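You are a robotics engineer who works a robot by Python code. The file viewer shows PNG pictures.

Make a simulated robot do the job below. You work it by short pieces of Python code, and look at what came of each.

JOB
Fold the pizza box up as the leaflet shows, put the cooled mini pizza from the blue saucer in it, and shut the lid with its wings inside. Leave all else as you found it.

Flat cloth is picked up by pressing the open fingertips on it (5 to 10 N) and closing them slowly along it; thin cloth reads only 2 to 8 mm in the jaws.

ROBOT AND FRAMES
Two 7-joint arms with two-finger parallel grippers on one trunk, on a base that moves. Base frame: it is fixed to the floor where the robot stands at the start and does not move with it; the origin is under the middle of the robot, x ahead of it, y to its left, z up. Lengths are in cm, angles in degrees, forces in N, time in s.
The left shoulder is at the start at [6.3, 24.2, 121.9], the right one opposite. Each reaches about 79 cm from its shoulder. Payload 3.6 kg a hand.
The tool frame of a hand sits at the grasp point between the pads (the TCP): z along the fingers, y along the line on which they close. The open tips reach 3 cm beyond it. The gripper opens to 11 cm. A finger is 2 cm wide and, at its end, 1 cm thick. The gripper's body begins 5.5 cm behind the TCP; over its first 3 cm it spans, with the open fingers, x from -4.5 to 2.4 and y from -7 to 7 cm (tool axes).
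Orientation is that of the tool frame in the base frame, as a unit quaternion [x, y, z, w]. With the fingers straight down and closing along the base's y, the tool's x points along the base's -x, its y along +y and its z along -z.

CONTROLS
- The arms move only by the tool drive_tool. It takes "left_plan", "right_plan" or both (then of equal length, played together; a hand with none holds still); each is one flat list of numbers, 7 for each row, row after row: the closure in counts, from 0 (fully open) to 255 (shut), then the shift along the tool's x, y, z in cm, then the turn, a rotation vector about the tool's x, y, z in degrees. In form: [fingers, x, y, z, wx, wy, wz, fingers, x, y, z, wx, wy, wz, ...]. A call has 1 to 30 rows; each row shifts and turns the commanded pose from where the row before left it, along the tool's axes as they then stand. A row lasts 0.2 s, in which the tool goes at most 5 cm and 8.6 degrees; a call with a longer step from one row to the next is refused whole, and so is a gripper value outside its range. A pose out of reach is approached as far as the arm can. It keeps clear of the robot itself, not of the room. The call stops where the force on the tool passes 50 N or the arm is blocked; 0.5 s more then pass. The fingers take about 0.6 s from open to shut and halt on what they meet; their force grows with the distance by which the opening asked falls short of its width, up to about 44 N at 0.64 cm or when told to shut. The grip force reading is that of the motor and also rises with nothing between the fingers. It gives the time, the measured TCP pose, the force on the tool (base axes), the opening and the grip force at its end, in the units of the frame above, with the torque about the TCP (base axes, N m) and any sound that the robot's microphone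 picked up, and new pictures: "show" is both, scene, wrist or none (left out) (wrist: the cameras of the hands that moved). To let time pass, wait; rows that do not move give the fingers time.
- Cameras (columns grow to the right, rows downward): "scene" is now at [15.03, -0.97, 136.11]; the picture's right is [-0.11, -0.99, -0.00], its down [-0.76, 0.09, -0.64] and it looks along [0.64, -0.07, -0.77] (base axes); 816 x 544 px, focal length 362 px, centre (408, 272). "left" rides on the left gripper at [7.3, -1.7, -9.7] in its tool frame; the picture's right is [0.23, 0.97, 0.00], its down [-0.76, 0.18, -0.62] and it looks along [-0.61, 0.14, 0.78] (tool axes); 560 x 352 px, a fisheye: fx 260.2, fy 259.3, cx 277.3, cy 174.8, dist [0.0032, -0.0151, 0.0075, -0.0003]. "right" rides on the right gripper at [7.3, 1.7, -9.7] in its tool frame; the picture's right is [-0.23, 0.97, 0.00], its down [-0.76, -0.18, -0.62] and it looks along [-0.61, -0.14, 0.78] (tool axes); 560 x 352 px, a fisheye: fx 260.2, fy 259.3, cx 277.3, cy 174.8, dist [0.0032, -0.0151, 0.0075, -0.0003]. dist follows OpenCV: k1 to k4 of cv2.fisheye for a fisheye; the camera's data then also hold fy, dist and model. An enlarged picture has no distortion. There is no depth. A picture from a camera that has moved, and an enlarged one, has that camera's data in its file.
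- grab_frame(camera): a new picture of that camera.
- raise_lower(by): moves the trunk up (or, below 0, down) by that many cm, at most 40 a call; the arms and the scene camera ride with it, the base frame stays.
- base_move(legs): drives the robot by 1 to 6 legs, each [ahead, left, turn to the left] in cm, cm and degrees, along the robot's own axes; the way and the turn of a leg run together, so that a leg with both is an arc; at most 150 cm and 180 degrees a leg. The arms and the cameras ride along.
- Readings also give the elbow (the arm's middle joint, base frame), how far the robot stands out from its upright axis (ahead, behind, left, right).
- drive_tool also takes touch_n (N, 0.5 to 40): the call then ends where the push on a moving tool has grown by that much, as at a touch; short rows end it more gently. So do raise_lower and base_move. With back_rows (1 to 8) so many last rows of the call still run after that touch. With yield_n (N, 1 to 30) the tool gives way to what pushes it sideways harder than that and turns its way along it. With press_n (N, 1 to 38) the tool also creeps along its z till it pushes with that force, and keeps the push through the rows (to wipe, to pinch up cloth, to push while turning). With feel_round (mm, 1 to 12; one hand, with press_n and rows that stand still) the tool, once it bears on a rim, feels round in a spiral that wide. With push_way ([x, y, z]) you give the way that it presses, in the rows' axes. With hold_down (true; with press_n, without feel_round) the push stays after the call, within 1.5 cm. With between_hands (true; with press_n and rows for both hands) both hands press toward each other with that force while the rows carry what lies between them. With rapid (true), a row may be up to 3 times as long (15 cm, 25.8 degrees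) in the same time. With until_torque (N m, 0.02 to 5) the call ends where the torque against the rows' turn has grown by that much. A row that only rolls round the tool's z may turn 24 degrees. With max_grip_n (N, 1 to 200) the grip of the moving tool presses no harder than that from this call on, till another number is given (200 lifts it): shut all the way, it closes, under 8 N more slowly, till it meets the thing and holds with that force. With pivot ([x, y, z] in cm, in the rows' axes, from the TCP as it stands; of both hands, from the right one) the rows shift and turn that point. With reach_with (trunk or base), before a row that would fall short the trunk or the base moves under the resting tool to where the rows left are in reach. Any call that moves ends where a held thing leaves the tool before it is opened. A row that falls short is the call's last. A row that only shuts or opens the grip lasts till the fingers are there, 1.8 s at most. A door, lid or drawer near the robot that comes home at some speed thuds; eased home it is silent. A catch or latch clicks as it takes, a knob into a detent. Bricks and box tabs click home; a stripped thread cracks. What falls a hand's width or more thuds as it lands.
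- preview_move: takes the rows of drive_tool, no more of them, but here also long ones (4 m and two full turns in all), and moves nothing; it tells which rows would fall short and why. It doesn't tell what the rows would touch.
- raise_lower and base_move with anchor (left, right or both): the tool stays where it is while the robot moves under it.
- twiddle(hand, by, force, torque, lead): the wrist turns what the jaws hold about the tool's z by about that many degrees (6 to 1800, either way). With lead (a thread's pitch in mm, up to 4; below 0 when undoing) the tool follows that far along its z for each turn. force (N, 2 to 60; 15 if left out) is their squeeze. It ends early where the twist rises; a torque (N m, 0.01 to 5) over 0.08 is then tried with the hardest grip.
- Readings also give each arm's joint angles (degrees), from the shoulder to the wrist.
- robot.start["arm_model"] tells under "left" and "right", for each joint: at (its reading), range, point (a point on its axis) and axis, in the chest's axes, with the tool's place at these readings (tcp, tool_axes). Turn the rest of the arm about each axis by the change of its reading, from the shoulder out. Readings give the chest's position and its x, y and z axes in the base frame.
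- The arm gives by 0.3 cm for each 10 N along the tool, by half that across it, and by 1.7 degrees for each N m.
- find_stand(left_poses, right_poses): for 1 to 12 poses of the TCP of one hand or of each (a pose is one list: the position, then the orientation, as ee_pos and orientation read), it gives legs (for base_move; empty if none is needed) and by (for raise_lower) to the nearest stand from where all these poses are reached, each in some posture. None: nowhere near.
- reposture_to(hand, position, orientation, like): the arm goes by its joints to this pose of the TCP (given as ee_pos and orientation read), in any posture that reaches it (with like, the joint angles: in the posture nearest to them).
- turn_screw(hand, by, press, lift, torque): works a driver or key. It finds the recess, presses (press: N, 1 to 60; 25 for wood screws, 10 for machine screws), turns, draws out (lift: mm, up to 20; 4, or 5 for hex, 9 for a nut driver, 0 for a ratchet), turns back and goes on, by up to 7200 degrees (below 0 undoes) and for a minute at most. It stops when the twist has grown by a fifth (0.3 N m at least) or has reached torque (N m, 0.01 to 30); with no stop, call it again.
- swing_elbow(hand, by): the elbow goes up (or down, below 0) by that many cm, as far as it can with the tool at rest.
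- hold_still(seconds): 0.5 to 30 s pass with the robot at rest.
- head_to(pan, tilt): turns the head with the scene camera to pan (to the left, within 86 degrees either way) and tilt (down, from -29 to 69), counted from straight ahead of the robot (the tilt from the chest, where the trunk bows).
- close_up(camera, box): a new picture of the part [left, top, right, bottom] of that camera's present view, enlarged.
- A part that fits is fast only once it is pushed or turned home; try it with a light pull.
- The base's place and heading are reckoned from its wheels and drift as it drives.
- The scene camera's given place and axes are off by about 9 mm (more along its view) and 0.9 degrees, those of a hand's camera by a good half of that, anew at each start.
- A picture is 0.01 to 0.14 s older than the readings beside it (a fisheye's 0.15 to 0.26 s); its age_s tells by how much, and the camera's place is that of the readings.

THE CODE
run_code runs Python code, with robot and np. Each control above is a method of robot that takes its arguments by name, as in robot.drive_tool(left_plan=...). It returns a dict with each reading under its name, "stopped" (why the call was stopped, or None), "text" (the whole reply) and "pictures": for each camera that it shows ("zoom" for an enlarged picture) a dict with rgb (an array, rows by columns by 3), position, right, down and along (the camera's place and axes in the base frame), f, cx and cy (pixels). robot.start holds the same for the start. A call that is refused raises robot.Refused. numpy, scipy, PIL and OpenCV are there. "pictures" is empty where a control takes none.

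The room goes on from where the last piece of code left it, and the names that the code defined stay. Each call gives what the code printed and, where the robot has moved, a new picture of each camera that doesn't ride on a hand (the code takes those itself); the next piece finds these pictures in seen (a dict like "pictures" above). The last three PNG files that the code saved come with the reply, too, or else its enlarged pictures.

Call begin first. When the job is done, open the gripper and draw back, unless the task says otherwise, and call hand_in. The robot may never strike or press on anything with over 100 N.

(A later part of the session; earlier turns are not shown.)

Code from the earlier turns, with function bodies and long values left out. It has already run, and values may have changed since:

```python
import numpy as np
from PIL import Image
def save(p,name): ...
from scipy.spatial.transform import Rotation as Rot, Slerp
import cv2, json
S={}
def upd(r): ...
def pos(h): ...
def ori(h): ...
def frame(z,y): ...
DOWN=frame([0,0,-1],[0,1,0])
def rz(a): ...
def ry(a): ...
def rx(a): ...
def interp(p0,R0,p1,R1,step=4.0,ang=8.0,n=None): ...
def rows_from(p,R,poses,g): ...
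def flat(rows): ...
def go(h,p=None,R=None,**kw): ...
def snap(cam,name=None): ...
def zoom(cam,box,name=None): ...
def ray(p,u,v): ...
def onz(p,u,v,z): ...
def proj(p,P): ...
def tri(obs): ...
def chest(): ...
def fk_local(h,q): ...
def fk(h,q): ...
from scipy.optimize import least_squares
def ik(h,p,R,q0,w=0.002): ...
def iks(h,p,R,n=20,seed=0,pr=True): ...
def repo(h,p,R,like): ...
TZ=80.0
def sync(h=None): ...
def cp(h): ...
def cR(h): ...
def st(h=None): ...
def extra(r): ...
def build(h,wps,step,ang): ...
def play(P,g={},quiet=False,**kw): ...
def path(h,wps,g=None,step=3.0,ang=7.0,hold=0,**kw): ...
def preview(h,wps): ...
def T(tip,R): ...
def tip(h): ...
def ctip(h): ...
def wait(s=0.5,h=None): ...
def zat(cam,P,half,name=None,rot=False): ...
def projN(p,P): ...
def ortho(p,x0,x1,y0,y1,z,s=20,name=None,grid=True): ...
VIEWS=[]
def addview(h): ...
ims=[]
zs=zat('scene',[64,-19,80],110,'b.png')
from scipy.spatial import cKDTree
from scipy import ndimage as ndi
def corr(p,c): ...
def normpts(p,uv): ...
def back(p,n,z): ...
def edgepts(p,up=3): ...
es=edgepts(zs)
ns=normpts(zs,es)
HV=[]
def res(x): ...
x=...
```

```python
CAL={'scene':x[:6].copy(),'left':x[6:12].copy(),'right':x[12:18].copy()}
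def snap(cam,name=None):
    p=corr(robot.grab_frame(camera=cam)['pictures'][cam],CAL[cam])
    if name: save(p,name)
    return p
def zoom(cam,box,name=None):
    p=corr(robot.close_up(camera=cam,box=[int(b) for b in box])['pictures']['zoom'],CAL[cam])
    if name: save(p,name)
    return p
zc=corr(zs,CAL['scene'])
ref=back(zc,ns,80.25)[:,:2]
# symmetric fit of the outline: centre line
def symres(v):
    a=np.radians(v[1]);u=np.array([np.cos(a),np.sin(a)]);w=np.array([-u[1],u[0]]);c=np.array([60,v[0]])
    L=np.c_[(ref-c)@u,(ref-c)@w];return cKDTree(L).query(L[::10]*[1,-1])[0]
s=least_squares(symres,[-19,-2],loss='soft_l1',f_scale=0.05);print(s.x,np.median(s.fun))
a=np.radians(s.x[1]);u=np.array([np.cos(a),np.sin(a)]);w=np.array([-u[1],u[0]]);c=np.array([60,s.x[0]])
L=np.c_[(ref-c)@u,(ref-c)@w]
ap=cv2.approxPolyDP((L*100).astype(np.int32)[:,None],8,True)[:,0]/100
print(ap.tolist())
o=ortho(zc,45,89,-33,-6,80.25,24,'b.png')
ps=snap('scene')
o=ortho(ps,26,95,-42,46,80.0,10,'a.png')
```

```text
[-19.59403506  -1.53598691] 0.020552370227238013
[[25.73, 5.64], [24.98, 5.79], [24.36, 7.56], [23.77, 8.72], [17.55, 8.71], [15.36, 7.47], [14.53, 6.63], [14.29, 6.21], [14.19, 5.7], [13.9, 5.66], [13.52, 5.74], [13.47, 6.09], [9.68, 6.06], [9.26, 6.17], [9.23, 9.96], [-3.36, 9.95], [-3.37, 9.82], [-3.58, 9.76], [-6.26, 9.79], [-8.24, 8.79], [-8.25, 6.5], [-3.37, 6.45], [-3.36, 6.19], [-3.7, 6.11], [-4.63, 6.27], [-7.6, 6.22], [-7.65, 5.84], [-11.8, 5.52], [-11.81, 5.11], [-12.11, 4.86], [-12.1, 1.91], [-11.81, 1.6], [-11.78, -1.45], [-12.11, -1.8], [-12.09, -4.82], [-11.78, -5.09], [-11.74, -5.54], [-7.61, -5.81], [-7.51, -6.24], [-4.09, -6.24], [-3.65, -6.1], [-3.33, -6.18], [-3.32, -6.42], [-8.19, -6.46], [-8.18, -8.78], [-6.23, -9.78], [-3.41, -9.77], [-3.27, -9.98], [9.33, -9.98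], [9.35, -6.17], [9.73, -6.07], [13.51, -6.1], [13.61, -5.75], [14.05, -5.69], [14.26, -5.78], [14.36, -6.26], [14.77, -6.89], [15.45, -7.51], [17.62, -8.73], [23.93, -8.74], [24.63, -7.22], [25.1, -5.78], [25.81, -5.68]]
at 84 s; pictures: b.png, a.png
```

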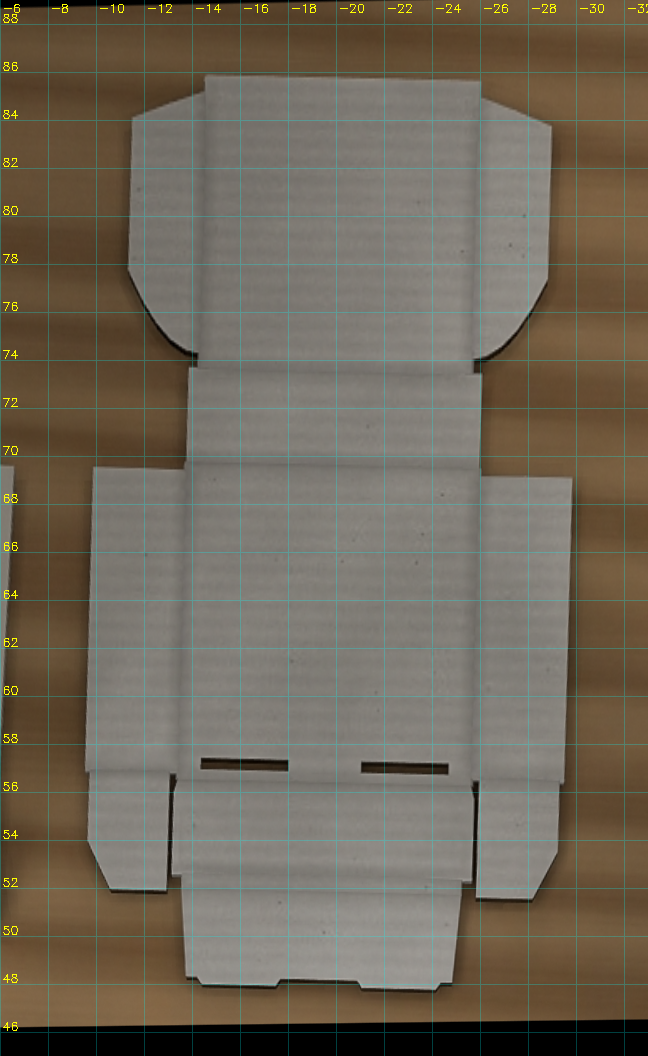

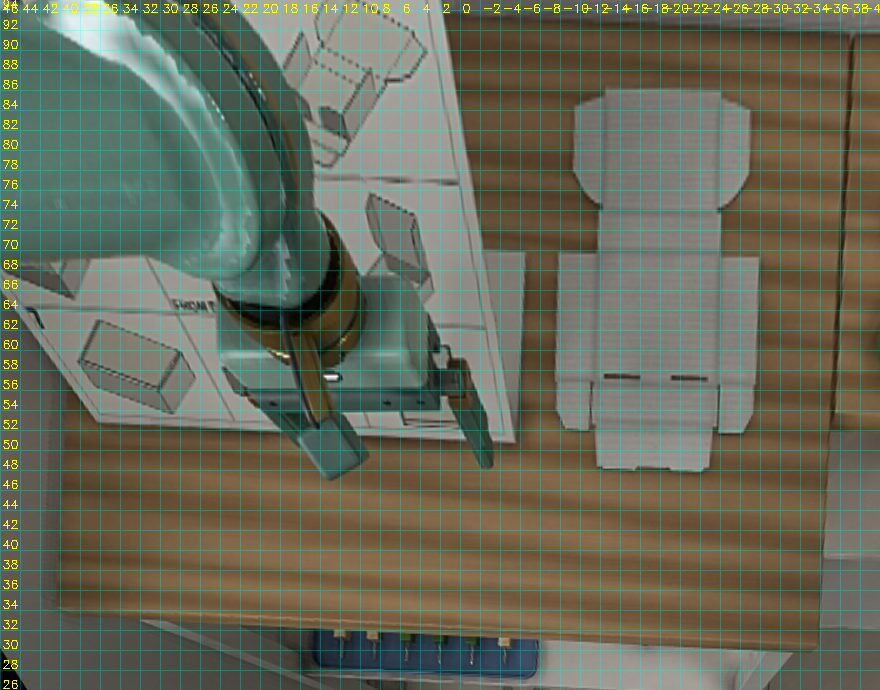

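```python
def W(w): return float(np.clip(255*(1-w/11.0),0,255))
def pw(R,d=(0,0,-1)): return [float(v) for v in R.inv().apply(np.array(d,float))]
R=rz(-1.5)*ry(-28)*DOWN
preview('right',[T([50,-25,90],R),T([62,-19.7,84],R),T([62,-19.7,80.2],R),T([45,-19.7,80.2],R)])
path('right',[T([50,-25,90],R),T([62,-19.7,84],R),T([62,-19.7,81.6],R)],g=W(7),hold=2)
r=path('right',[T([62,-19.7,79.8],R)],step=0.2,touch_n=3)
wait(h='right')
p=snap('right','a.png')
```

```text
every row is in reach
right p [ 60.62 -19.42  84.14] tip [ 62.02 -19.47  81.49] z [ 0.47 -0.02 -0.88] y [ 0.03  1.   -0.01] err [ 0.03  0.24 -0.11] F [-0.5, -0.7, 0.0] w 7.01 gf 0.0 J [67, -4, -91, 43, 61, -66, 82]
  >> stopped in row 6 (right hand): the force on the tool changed by as much as was asked; the commanded pose now lies on the row's line, as far along as the tool got
right p [ 60.78 -19.55  83.37] tip [ 62.18 -19.6   80.72] z [ 0.47 -0.02 -0.88] y [ 0.03  1.   -0.  ] err [0. 0. 0.] F [0.5, -0.3, 0.0] w 7.01 gf 0.0 J [66, -5, -91, 40, 60, -64, 81]
right p [ 60.64 -19.57  83.32] tip [ 62.04 -19.62  80.67] z [ 0.47 -0.02 -0.88] y [ 0.03  1.   -0.  ] err [-0.14 -0.02 -0.05] F [0.4, 0.6, 0.7] w 7.02 gf 0.0 J [66, -5, -91, 41, 60, -64, 81]
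at 90 s; pictures: scene, a.png
```

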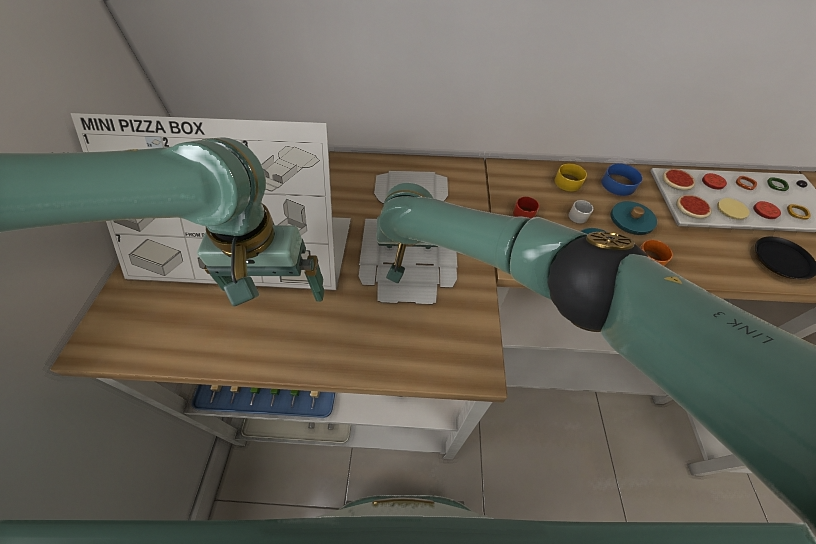

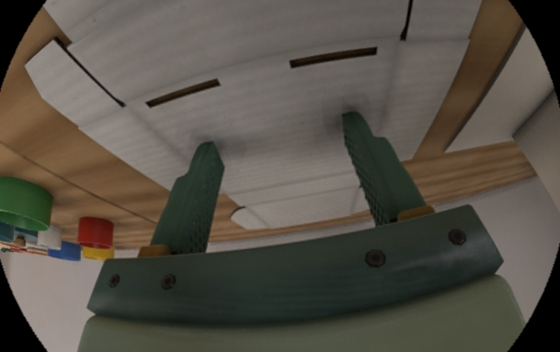

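```python
r=path('right',[(cp('right'),None)],hold=2,press_n=5,push_way=pw(cR('right')))
r=path('right',[(cp('right')+[-15,0.0,0],None)],step=0.8,press_n=5,push_way=pw(cR('right')))
p=snap('right','a.png')
```

```text
right p [ 60.66 -19.57  83.29] tip [ 62.07 -19.61  80.64] z [ 0.47 -0.01 -0.88] y [ 0.03  1.   -0.  ] err [0. 0. 0.] F [0.4, -0.6, 5.9] w 7.01 gf 0.0 J [66, -5, -91, 41, 60, -64, 81]
right p [ 45.59 -19.51  83.17] tip [ 47.   -19.55  80.52] z [ 0.47 -0.01 -0.88] y [ 0.03  1.   -0.  ] err [0. 0. 0.] F [-0.2, 0.3, 1.5] w 7.01 gf 0.0 J [58, 12, -93, 88, 52, -92, 116]
at 95 s; pictures: scene, a.png
```

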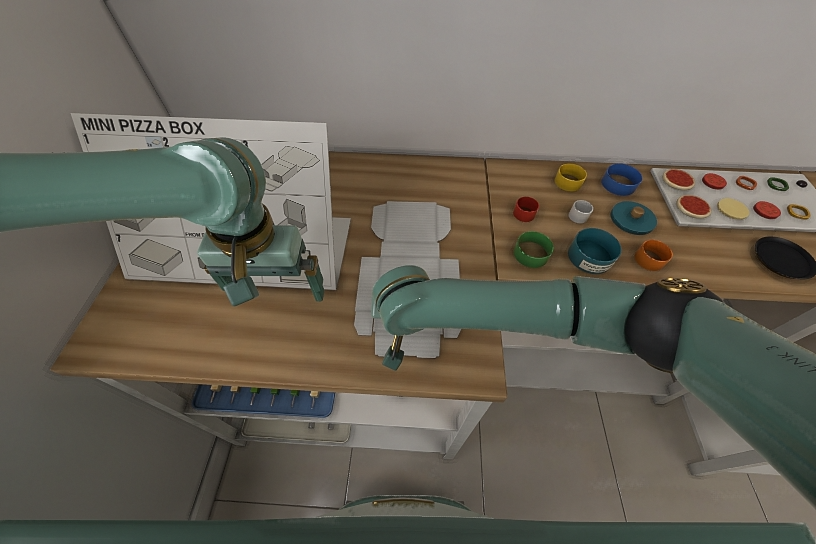

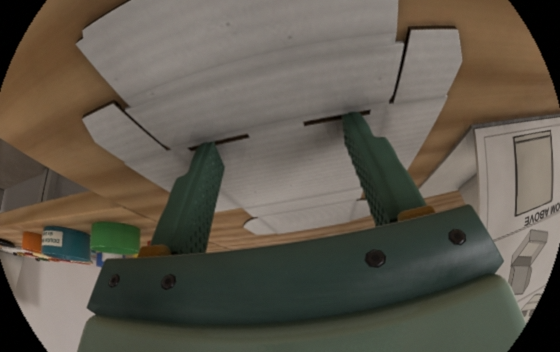

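```python
TEMPL=L-[3.0,0]
path('right',[(cp('right')+[0,0,4],None),([45,-40,95],DOWN)])
r=upd(robot.base_move(legs=[[-12,0,0]])); extra(r); sync(); st(); print(S['robot x, y, heading'],S['chest position'])
BOX=np.array([53,-19.6,-1.5])
def B(u,w,z=0):
    a=np.radians(BOX[2]);return np.array([BOX[0]+u*np.cos(a)-w*np.sin(a),BOX[1]+u*np.sin(a)+w*np.cos(a),TZ+z])
def toB(P):
    a=np.radians(BOX[2]);d=np.asarray(P,float)-[BOX[0],BOX[1],TZ]
    return np.stack([d[...,0]*np.cos(a)+d[...,1]*np.sin(a),-d[...,0]*np.sin(a)+d[...,1]*np.cos(a),d[...,2]],-1)
def edgepts(p,seed,up=3):
    im=cv2.resize(cv2.GaussianBlur(p['rgb'],(0,0),0.6).astype(np.float32),None,fx=up,fy=up,interpolation=cv2.INTER_CUBIC)
    Rr,Gg,Bb=im[...,0],im[...,1],im[...,2]
    u,v=(projN(p,np.array(seed))*up).astype(int)
    lvl=np.median(Bb[v-6:v+6,u-6:u+6])
    m=(Bb>0.70*lvl)&(Gg<1.1*Rr)&(Bb>0.68*Rr)
    green=ndi.binary_dilation(ndi.binary_opening(Gg>1.12*Rr,iterations=3),iterations=5*up)
    lab,n=ndi.label(m);l=lab[v,u]
    cs,_=cv2.findContours((lab==l).astype(np.uint8),cv2.RETR_EXTERNAL,cv2.CHAIN_APPROX_NONE)
    c=max(cs,key=len)[:,0];H,Wd=m.shape
    ok=(~green[c[:,1],c[:,0]])&(c[:,0]>6)&(c[:,1]>6)&(c[:,0]<Wd-7)&(c[:,1]<H-7)
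    return (c[ok]+0.5)/up
def locate(p,seed=None,sel=None):
    global BOX
    e=edgepts(p,B(3,0,0.25) if seed is None else seed)[::5];P=back(p,normpts(p,e),80.25)
    Tm=TEMPL if sel is None else TEMPL[sel(TEMPL)]
    t=cKDTree(Tm)
    def f(v):
        global BOX
        BOX=v;return t.query(toB(P)[:,:2])[0]
    v=BOX.copy()
    for fs in(1.0,0.2,0.05):
        s=least_squares(f,v,loss='cauchy',f_scale=fs);v=s.x
    BOX=v;print('BOX',BOX.round(2),'inliers',(s.fun<0.1).mean().round(2),len(P))
zs=zat('scene',B(4,0),110,'a.png');locate(zs)
o=ortho(snap('scene'),26,70,-42,0,80.0,18,'b.png')
```

```text
right p [ 45.01 -40.01  95.13] tip [ 45.   -39.99  92.13] z [-0.    0.01 -1.  ] y [0.   1.   0.01] err [ 0.01 -0.01  0.13] F [0.2, -0.2, 0.7] w 7.01 gf 0.1 J [71, 44, -80, 104, 105, -105, 91]
left p [28.95 -0.18 96.98] tip [28.97 -0.18 93.98] z [ 0.01 -0.   -1.  ] y [0. 1. 0.] err [0. 0. 0.] F [-0.1, -0.3, -0.6] w 11.02 gf 0.1 J [87, 45, -100, 114, 106, -94, 99]
right p [ 32.93 -39.96  95.16] tip [ 32.92 -39.95  92.16] z [-0.  0. -1.] y [0. 1. 0.] err [0. 0. 0.] F [0.0, 0.4, -0.5] w 7.01 gf 0.0 J [71, 44, -80, 104, 105, -105, 91]
[-11.74, -18.81, -0.3] [-8.86, -18.91, 126.11]
BOX [ 52.15 -19.69  -1.2 ] inliers 1.0 1038
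at 99 s; pictures: scene, a.png, b.png
```

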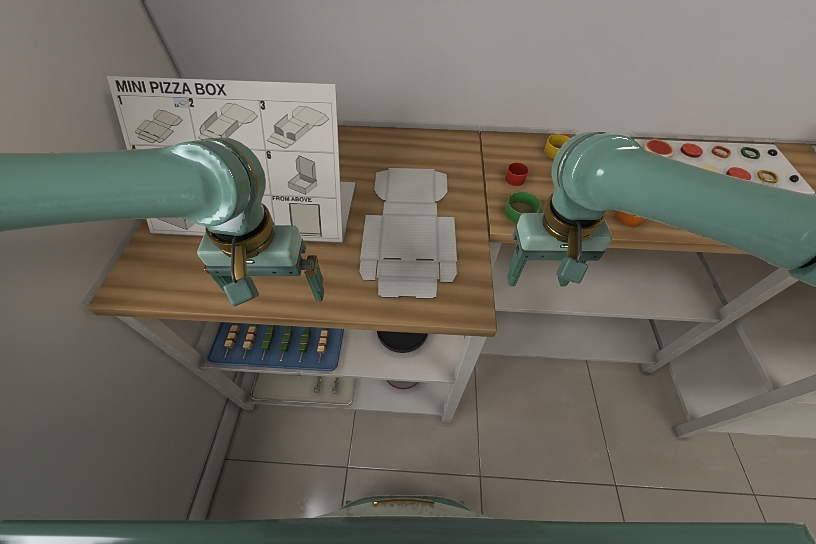

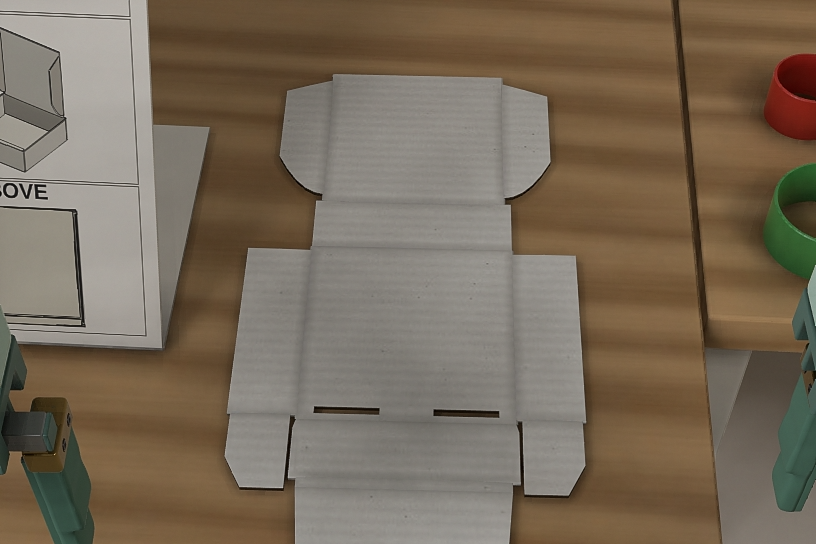

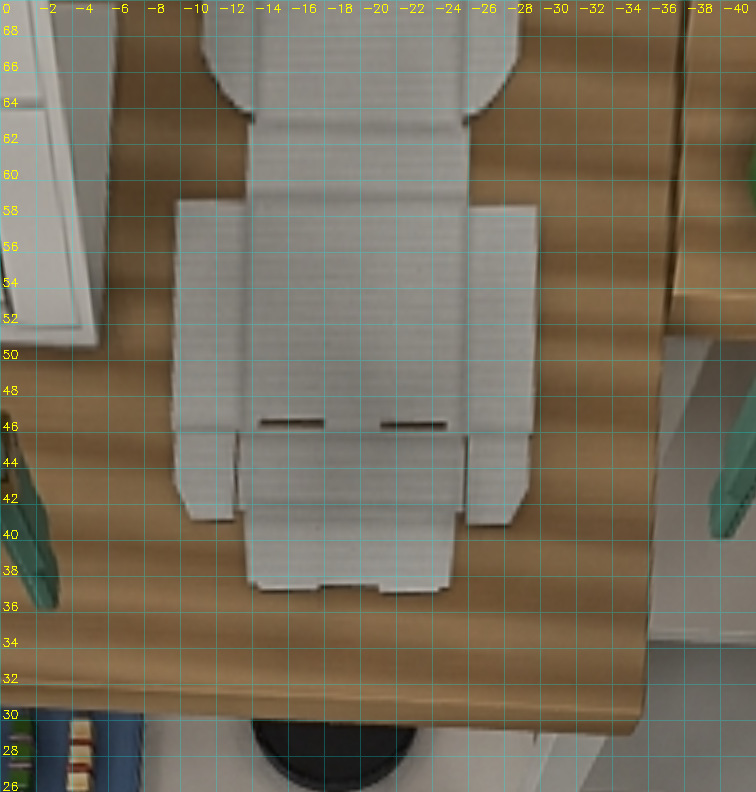

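```python
R=rz(-1.2)*ry(-25)*DOWN
path('right',[T(B(0,0,8),R),T(B(0,0,1.6),R)],g=W(7),hold=2)
r=path('right',[T(B(0,0,-0.2),R)],step=0.2,touch_n=3)
r=path('right',[(cp('right'),None)],hold=2,press_n=9,push_way=pw(cR('right')))
r=path('right',[(cp('right')+[-14,0.0,0],rz(-1.3)*cR('right'))],step=0.5,press_n=9,push_way=pw(cR('right')))
p=snap('right','a.png')
path('right',[(cp('right')+[0,0,4],None),([33,-40,95],DOWN)],hold=1)
BOX[0]-=14
zs=zat('scene',B(3,0),140,'b.png');locate(zs)
```

```text
right p [ 50.79 -19.52  84.25] tip [ 52.04 -19.55  81.52] z [ 0.42 -0.01 -0.91] y [ 0.02  1.   -0.  ] err [-0.09  0.15 -0.07] F [-0.4, -0.3, 1.0] w 7.01 gf 0.0 J [68, -16, -80, 15, 63, -58, 59]
  >> right hand out of reach, approached as far as the arm can: row 4 (row 4: the arm is stretched; short by 0.3 cm and 0.0 degrees)
right p [ 50.8  -19.74  83.61] tip [ 52.06 -19.77  80.89] z [ 0.42 -0.01 -0.91] y [ 0.01  1.   -0.  ] err [0. 0. 0.] F [0.0, 0.9, -0.4] w 7.01 gf 0.1 J [67, -18, -80, 11, 63, -56, 57]
  >> right hand out of reach, approached as far as the arm can: row 1 (row 1: the arm is stretched; short by 0.0 cm and 0.0 degrees)
right p [ 50.71 -19.71  83.34] tip [ 51.98 -19.74  80.62] z [ 0.42 -0.01 -0.91] y [ 0.02  1.   -0.  ] err [0. 0. 0.] F [1.0, 0.3, 2.7] w 7.01 gf 0.0 J [67, -18, -80, 11, 63, -55, 57]
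  >> right hand out of reach, approached as far as the arm can: row 1 (row 1: joint 2, 4 at its end (1 is at the shoulder); short by 0.0 cm and 0.0 degrees)
right p [ 50.49 -19.6   83.43] tip [ 51.77 -19.62  80.72] z [ 0.43 -0.01 -0.9 ] y [ 0.02  1.   -0.  ] err [0. 0. 0.] F [1.6, -1.2, 10.2] w 7.01 gf 0.0 J [67, -18, -80, 11, 62, -55, 57]
right p [ 32.5  -39.96  94.84] tip [ 32.5  -39.97  91.84] z [-0. -0. -1.] y [ 0.01  1.   -0.  ] err [-0.5   0.04 -0.16] F [0.0, 0.3, -0.1] w 7.01 gf 0.0 J [66, 44, -74, 104, 104, -110, 93]
BOX [ 36.79 -19.2   -0.44] inliers 0.06 752
at 107 s; pictures: scene, a.png, b.png
```

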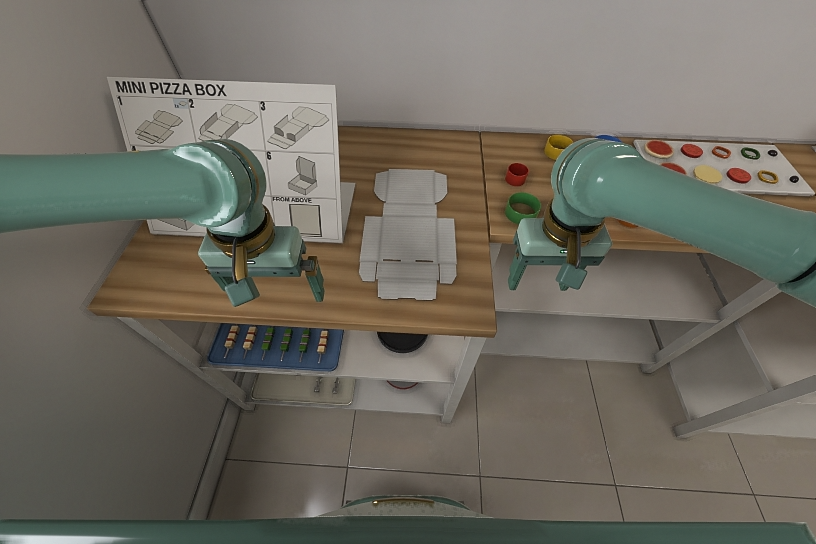

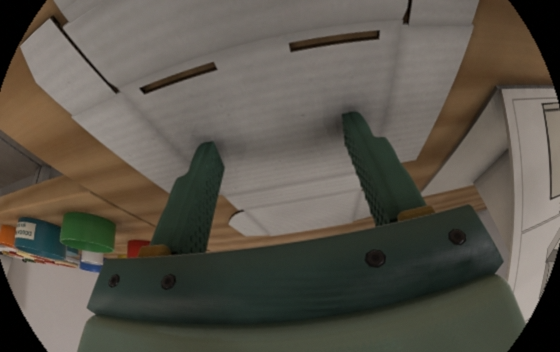

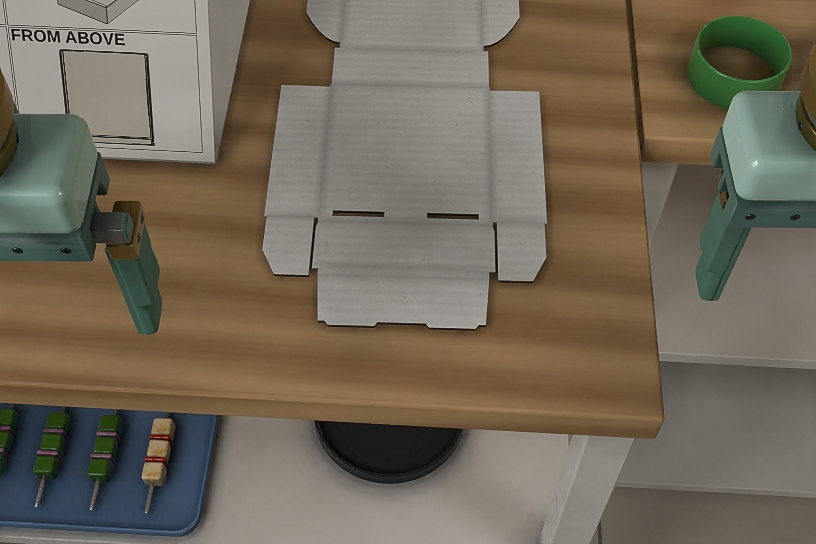

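```python
go('left',cp('left')+[0,0,6]);go('right',cp('right')+[0,0,6])
r=upd(robot.raise_lower(by=-6)); extra(r); sync(); print(S['chest position'])
BOX=np.array([51.9,-19.7,-1.2]);zs=zat('scene',B(3,0),120);locate(zs)
def fine(h,p,R,**kw):
    wait_=upd(robot.hold_still(seconds=0.5)); sync(h); return go(h,p,R,hold=2,**kw)
R=rz(-1.2)*ry(-25)*DOWN
preview('right',[T(B(-1,0,8),R),T(B(-1,0,0),R),T(B(-15,0,0),R)])
```

```text
left p [ 29.    -0.47 102.93] tip [29.02 -0.48 99.93] z [ 0.01 -0.   -1.  ] y [ 0.  1. -0.] err [ 0.05 -0.29 -0.05] F [-0.3, 0.2, -0.5] w 11.02 gf 0.2 J [95, 46, -98, 117, 116, -99, 102]
right p [ 32.55 -39.92 100.64] tip [ 32.55 -39.93  97.64] z [-0. -0. -1.] y [ 0.01  1.   -0.  ] err [-0.45  0.08 -0.36] F [0.8, 0.0, 0.0] w 7.01 gf 0.0 J [74, 46, -75, 108, 115, -116, 99]
[-7.18, -18.82, 120.54]
BOX [ 51.91 -19.58  -1.29] inliers 1.0 1155
every row is in reach
at 110 s; pictures: scene, 140_zoom.png
```

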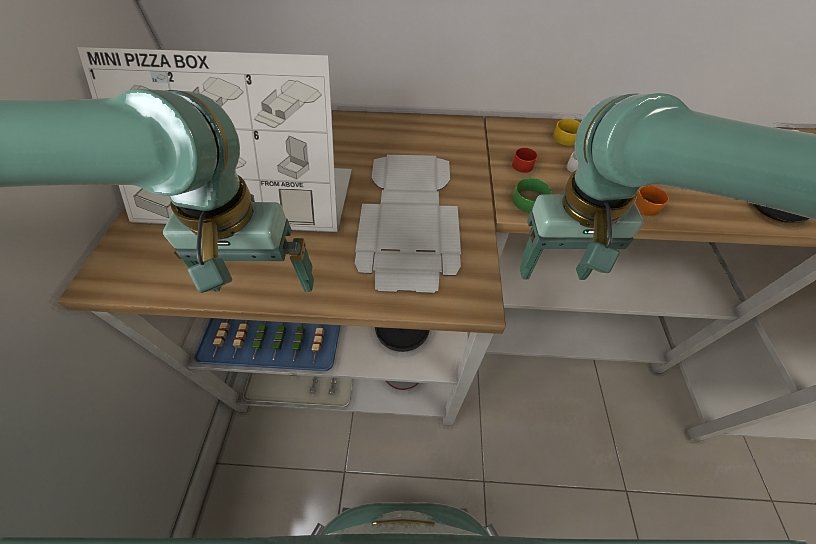

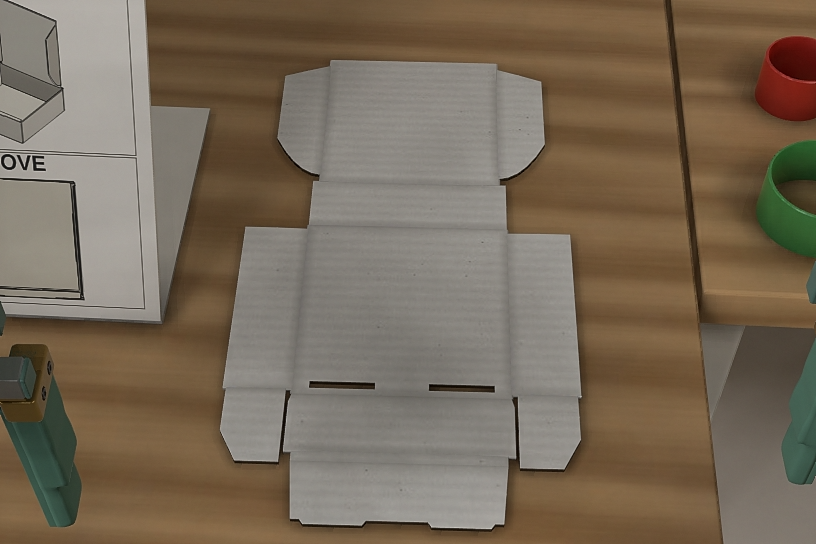

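```python
path('right',[T(B(-1,0,8),R),T(B(-1,0,1.6),R)],g=W(7),hold=2)
r=path('right',[T(B(-1,0,-0.2),R)],step=0.2,touch_n=3)
r=path('right',[(cp('right'),None)],hold=2,press_n=9,push_way=pw(cR('right')))
r=path('right',[(cp('right')+[-14,0.0,0],rz(-1.3)*cR('right'))],step=0.5,press_n=9,push_way=pw(cR('right')))
p=snap('right','a.png')
path('right',[(cp('right')+[0,0,4],None),([33,-42,95],DOWN)],hold=1)
BOX[0]-=13
zs=zat('scene',B(3,0),140,'b.png');locate(zs)
```

```text
right p [ 49.69 -19.3   83.92] tip [ 50.95 -19.34  81.2 ] z [ 0.42 -0.01 -0.91] y [ 0.02  1.   -0.01] err [ 0.05  0.23 -0.4 ] F [-0.8, -0.1, 0.2] w 7.01 gf 0.0 J [77, 1, -92, 55, 72, -77, 87]
  >> stopped in row 5 (right hand): the force on the tool changed by as much as was asked; the commanded pose now lies on the row's line, as far along as the tool got
right p [ 49.71 -19.33  83.44] tip [ 50.97 -19.37  80.72] z [ 0.42 -0.01 -0.91] y [ 0.02  1.   -0.01] err [0. 0. 0.] F [0.3, 0.0, 0.2] w 7.01 gf 0.0 J [76, 0, -92, 54, 71, -76, 86]
right p [ 49.69 -19.35  83.4 ] tip [ 50.96 -19.39  80.68] z [ 0.42 -0.01 -0.91] y [ 0.02  1.   -0.  ] err [0. 0. 0.] F [0.7, -1.5, 9.5] w 6.97 gf 0.0 J [76, 1, -92, 54, 71, -76, 86]
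right p [ 35.92 -19.39  83.48] tip [ 37.21 -19.44  80.77] z [ 0.43 -0.02 -0.9 ] y [0.04 1.   0.  ] err [0. 0. 0.] F [4.4, -0.2, 9.1] w 7.0 gf 0.0 J [72, 12, -96, 94, 67, -97, 121]
right p [ 33.05 -42.05  94.71] tip [ 33.03 -42.04  91.71] z [-0.01  0.   -1.  ] y [0.01 1.   0.  ] err [ 0.05 -0.05 -0.29] F [0.1, 0.3, 0.0] w 7.0 gf 0.1 J [85, 51, -85, 111, 115, -107, 94]
BOX [ 40.88 -19.79  -1.61] inliers 0.65 1295
at 124 s; pictures: scene, a.png, b.png
```

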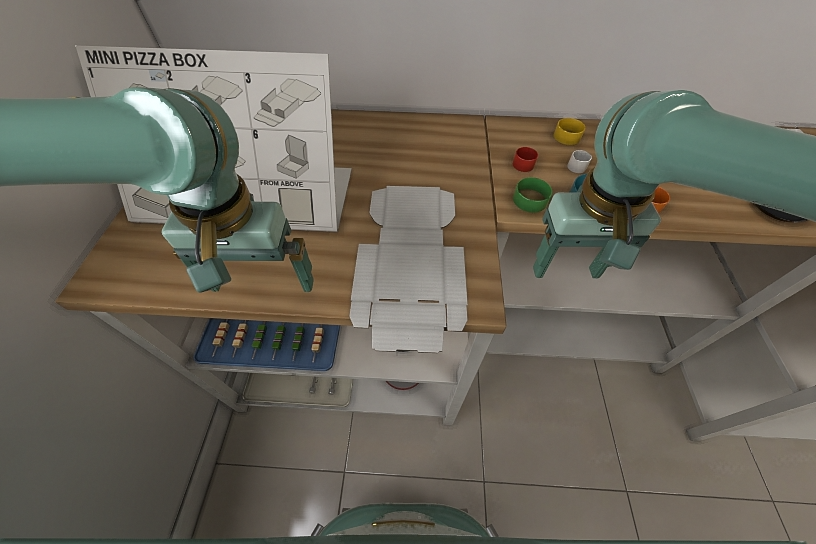

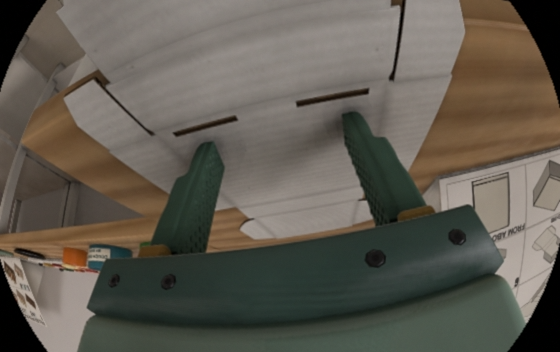

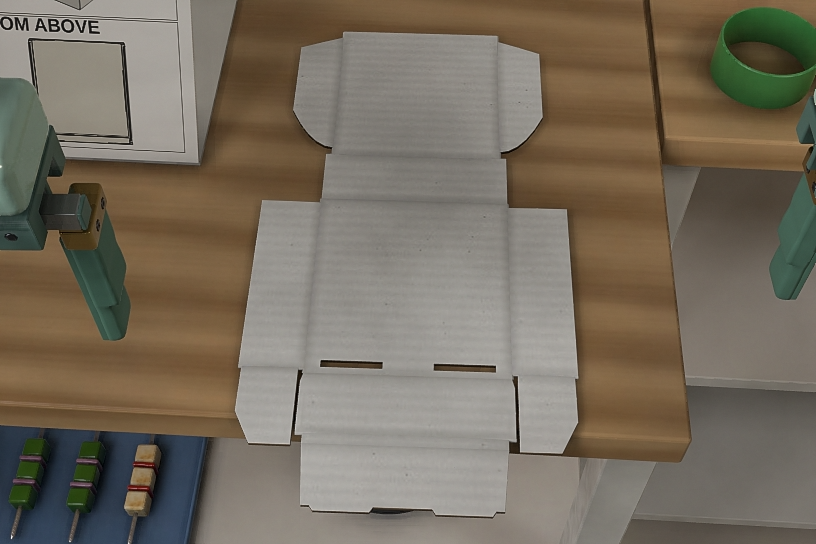

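```python
def drag(h,u,d,yaw=0,R=None,w=7,F=8):
    R=rz(BOX[2])*ry(-25)*DOWN if R is None else R
    path(h,[T(B(u,0,8),R),T(B(u,0,1.6),R)],g=W(w),hold=2,quiet=True)
    r=path(h,[T(B(u,0,-0.2),R)],step=0.2,touch_n=3,quiet=True)
    r=path(h,[(cp(h),None)],hold=2,press_n=F,push_way=pw(cR(h)),quiet=True)
    t=ctip(h)
    r=path(h,[T(t+d,rz(yaw)*cR(h))],step=0.4,press_n=F,push_way=pw(cR(h)))
    path(h,[(cp(h)+[0,0,5],None)],quiet=True)
drag('right',3,np.array([-7.3,0,0]),-1.2)
path('right',[([33,-42,95],DOWN)],hold=1)
BOX[0]-=6
zs=zat('scene',B(3,0),150,'b.png');locate(zs,sel=lambda T_:T_[:,0]>-3)
o=ortho(zs,18,60,-34,-6,80.25,22,'a.png')
```

```text
>> stopped in row 4 (right hand): the force on the tool changed by as much as was asked; the commanded pose now lies on the row's line, as far along as the tool got
right p [ 35.21 -19.84  83.49] tip [ 36.46 -19.91  80.76] z [ 0.42 -0.02 -0.91] y [ 0.05  1.   -0.  ] err [0. 0. 0.] F [4.1, -0.7, 6.6] w 7.0 gf 0.1 J [70, 14, -94, 96, 68, -100, 122]
right p [ 32.93 -41.82  94.65] tip [ 32.91 -41.82  91.65] z [-0.01  0.   -1.  ] y [ 0.  1. -0.] err [-0.07  0.18 -0.35] F [-0.7, 1.1, 0.2] w 7.0 gf 0.1 J [82, 51, -83, 111, 115, -109, 95]
BOX [ 34.18 -19.81  -2.65] inliers 0.51 1141
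at 137 s; pictures: scene, b.png, a.png
```

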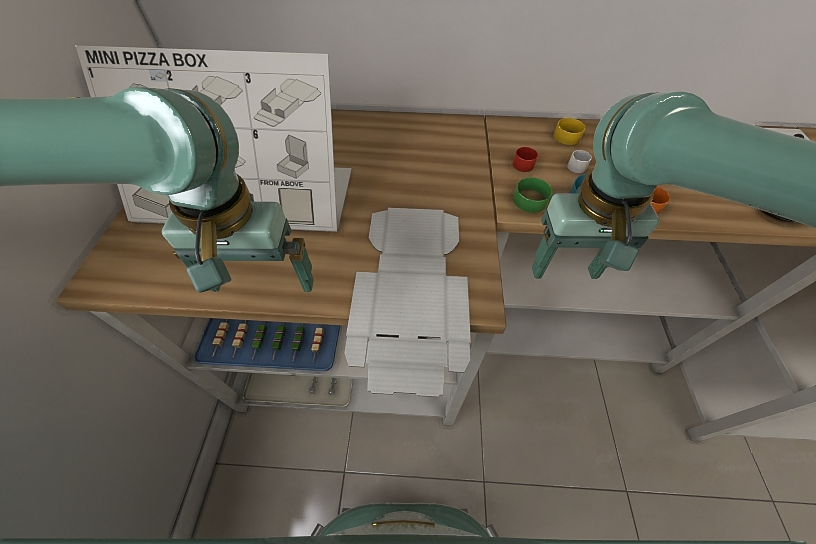

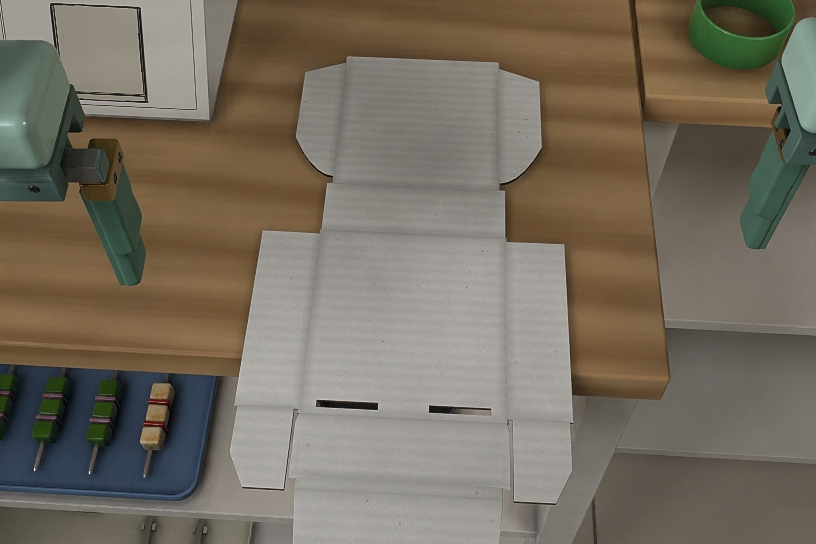

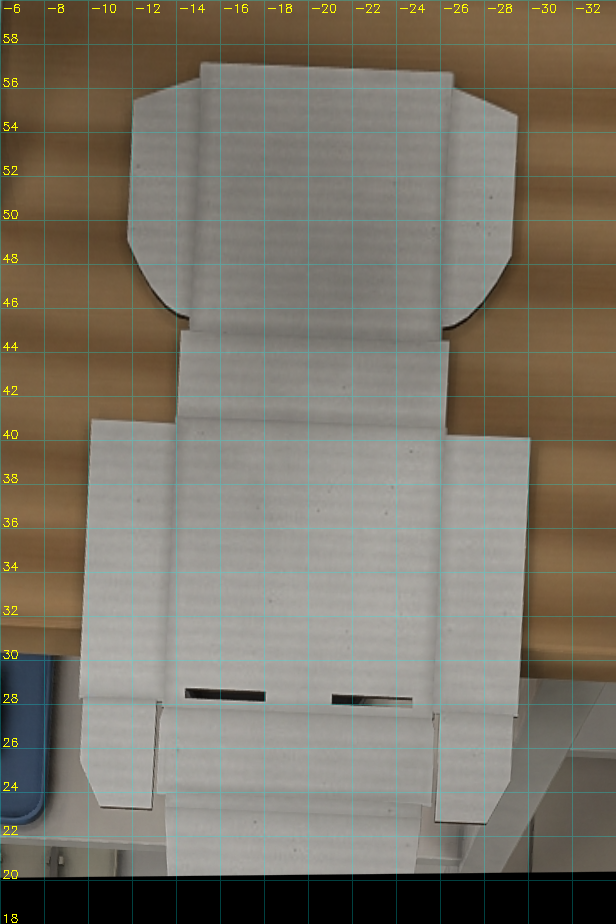

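```python
def side_R(s,tilt):
    # hand comes from side s (+1 left), points inward, closing axis along u, camera outward
    return rz(BOX[2])*rx(-s*tilt)*rz(-s*90)*DOWN
print(side_R(1,25).as_matrix().round(2), side_R(-1,35).as_matrix().round(2))
def wallK(phi,t=0.2,h0=0.2,Lw=3.87,back=1.2,tilt=35):
    a=np.radians(phi);fa=90-tilt
    if phi<=fa:
        E=np.array([Lw*np.cos(a)+t*np.sin(a),h0+Lw*np.sin(a)-t*np.cos(a)]);return E-back*np.array([np.cos(np.radians(fa)),np.sin(np.radians(fa))])
    r=Lw-back;return np.array([r*np.cos(a)+t*np.sin(a),h0+r*np.sin(a)-t*np.cos(a)])
def sidepose(s,K,u=-5.2,tilt=35):
    tp=K+0.95*np.array([np.cos(np.radians(tilt)),-np.sin(np.radians(tilt))])
    return T(B(u,s*(6.1+tp[0]),tp[1]),side_R(s,tilt))
for h,s in(('left',1),('right',-1)):
    for P,R in [T(B(1.8,0,0.6),side_R(s,25)),sidepose(s,np.array([5,-1.4])),sidepose(s,wallK(120))]:
        q,e=ik(h,P,R,np.array(S[h+'_joint angles']));print(h,P.round(1),q.round(),round(e,2),fk(h,q)[2][3].round())
preview('left',[T(B(1.8,2,8),side_R(1,25)),T(B(1.8,0,0.6),side_R(1,25))])
preview('right',[sidepose(-1,np.array([6,5])),sidepose(-1,np.array([6,-1.4])),sidepose(-1,wallK(0)),sidepose(-1,wallK(120))])
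```

```text
[[ 0.04  1.   -0.02]
 [ 0.91 -0.05 -0.42]
 [-0.42 -0.   -0.91]] [[-0.04 -1.    0.03]
 [-0.82  0.05  0.57]
 [-0.57  0.   -0.82]]
left [ 36.  -18.6  83.3] [ 72.  21. -90.  84.  99. -67. -14.] 0.0 [ 22.  14. 107.]
left [29.6 -6.  80.5] [ 61.  48. -87. 101. 101. -53. -36.] 0.0 [ 14.  26. 106.]
left [ 29.3 -12.1  84.5] [ 68.  41. -90. 106.  96. -55. -19.] 0.0 [ 17.  24. 107.]
right [ 35.9 -21.2  83.3] [ 63.  24. -77.  88.  92. -76.  -8.] 0.0 [ 20. -53. 104.]
right [ 28.4 -33.2  80.5] [ 48.  50. -72. 106.  94. -58. -28.] 0.0 [ 10. -65. 104.]
right [ 28.6 -27.   84.5] [ 54.  43. -74. 110.  90. -64. -12.] 0.0 [ 13. -62. 104.]
every row is in reach
every row is in reach
at 137 s; pictures: scene
```

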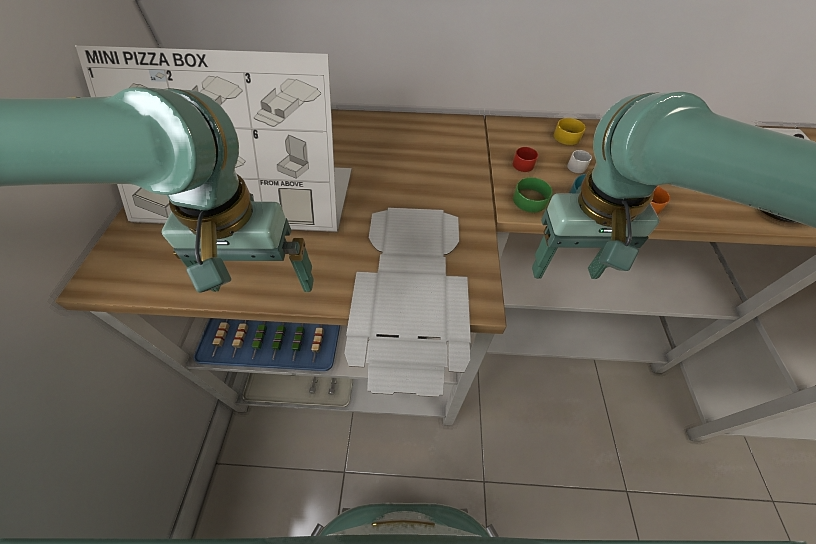

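```python
def hold_on(h,P,R,w,F=14,above=8):
    path(h,[T(P+[0,0,above],R),T(P+[0,0,1.6],R)],g=W(w),hold=2,quiet=True)
    fine(h,*T(P+[0,0,1.3],R),quiet=True)
    r=path(h,[T(P+[0,0,-0.3],R)],step=0.2,touch_n=3,quiet=True)
    r=path(h,[(cp(h),None)],hold=3,press_n=F,push_way=pw(cR(h)),hold_down=True)
hold_on('left',B(1.8,0,0),side_R(1,25),4.5)
r=upd(robot.head_to(pan=70,tilt=45)); pa=snap('scene','a.png')
r=upd(robot.head_to(pan=0,tilt=58)); st()
```

```text
>> stopped in row 5 (left hand): the force on the tool changed by as much as was asked; the commanded pose now lies on the row's line, as far along as the tool got
left p [ 36.09 -18.69  83.42] tip [ 36.04 -19.98  80.71] z [-0.02 -0.43 -0.9 ] y [ 1.   -0.04  0.  ] err [0. 0. 0.] F [-1.5, 0.2, 13.7] w 4.53 gf 0.2 J [69, 21, -85, 84, 97, -71, -14]
left p [ 36.1  -18.69  83.43] tip [ 36.05 -19.98  80.72] z [-0.02 -0.43 -0.9 ] y [ 1.   -0.04  0.  ] err [0.01 0.   0.01] F [-2.4, -1.1, 13.5] w 4.53 gf 0.3 J [69, 21, -85, 84, 97, -71, -14]
right p [ 32.85 -41.94  94.7 ] tip [ 32.83 -41.94  91.7 ] z [-0.01  0.   -1.  ] y [ 0.  1. -0.] err [-0.15  0.06 -0.3 ] F [-0.6, -0.3, -0.1] w 7.0 gf 0.0 J [82, 50, -83, 111, 114, -109, 95]
at 148 s; pictures: scene, a.png
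```

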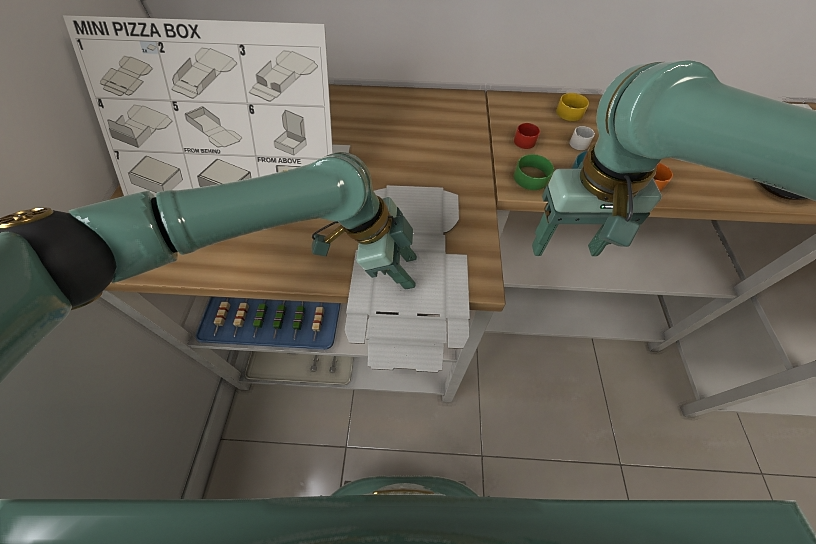

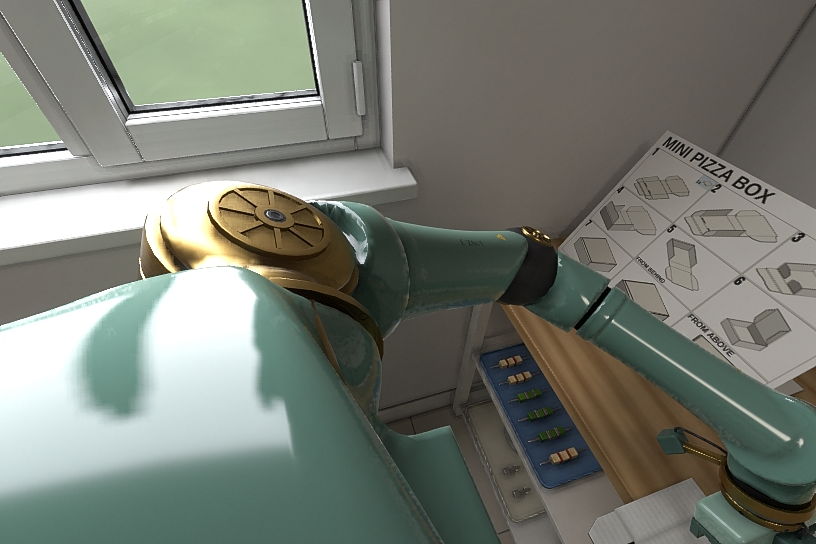

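```python
s=-1
path('right',[sidepose(s,np.array([8,6]),u=-7),sidepose(s,np.array([6,1.5]))],g=255,hold=1)
fine('right',*sidepose(s,np.array([5.5,-1.4])))
go('right',*sidepose(s,wallK(0)+[0,-0.3]),step=0.5,hold=2)
z=zat('scene',B(-3,-6),80,'a.png')
p=snap('right','b.png')
```

```text
right p [ 28.23 -34.09  83.07] tip [ 28.3  -32.38  80.6 ] z [ 0.02  0.57 -0.82] y [-1.    0.05  0.01] err [-0.08  0.06 -0.34] F [0.5, 0.7, 0.2] w 0.02 gf 32.3 J [49, 53, -69, 110, 97, -62, -25]
right p [ 28.25 -33.69  80.55] tip [ 28.34 -31.96  78.1 ] z [ 0.03  0.58 -0.82] y [-1.    0.05 -0.  ] err [-0.08 -0.04  0.04] F [0.1, 0.3, 0.0] w 0.02 gf 31.7 J [46, 51, -70, 106, 95, -59, -29]
right p [ 28.4  -31.17  80.61] tip [ 28.49 -29.44  78.16] z [ 0.03  0.58 -0.82] y [-1.    0.05 -0.  ] err [-0.04  0.17 -0.02] F [0.3, -0.8, 0.7] w 0.02 gf 32.5 J [47, 47, -70, 106, 92, -60, -25]
at 155 s; pictures: scene, a.png, b.png
```

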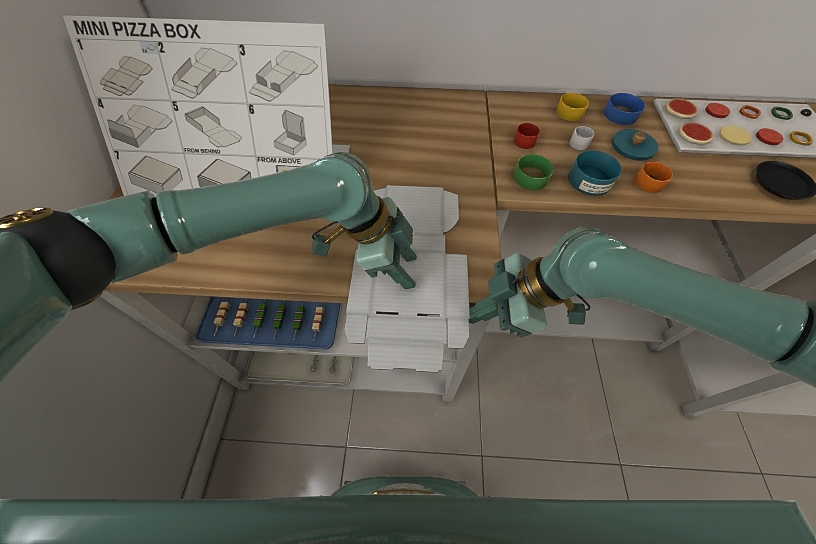

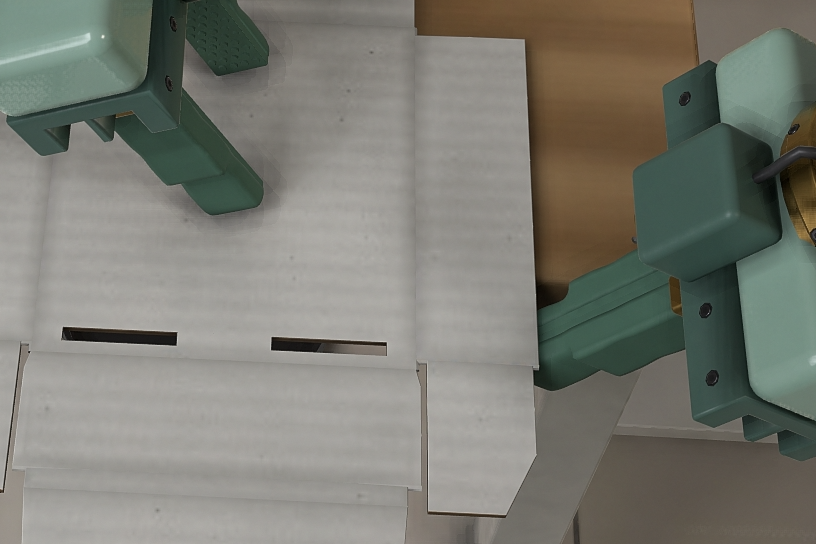

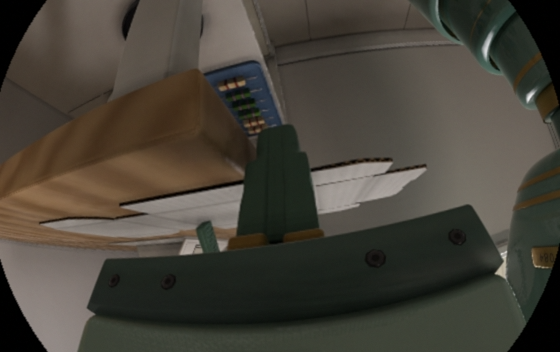

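```python
r=play({'right':[sidepose(s,wallK(a)) for a in np.arange(0,56,5)]+[sidepose(s,wallK(55))]*3})
z=zat('scene',B(-3,-6),80,'a.png')
p=snap('right','b.png'); st('left')
```

```text
right p [ 28.58 -29.8   84.19] tip [ 28.67 -28.08  81.73] z [ 0.03  0.57 -0.82] y [-1.    0.05 -0.  ] err [0.07 0.05 0.01] F [-1.6, -1.6, -4.6] w 0.02 gf 32.5 J [51, 47, -70, 111, 92, -64, -17]
left p [ 36.2  -18.72  83.39] tip [ 36.14 -20.    80.68] z [-0.02 -0.43 -0.9 ] y [ 1.   -0.05  0.  ] err [ 0.11 -0.03 -0.03] F [0.2, 2.0, 14.9] w 4.53 gf 0.1 J [69, 21, -85, 84, 97, -71, -14]
at 158 s; pictures: scene, a.png, b.png
```

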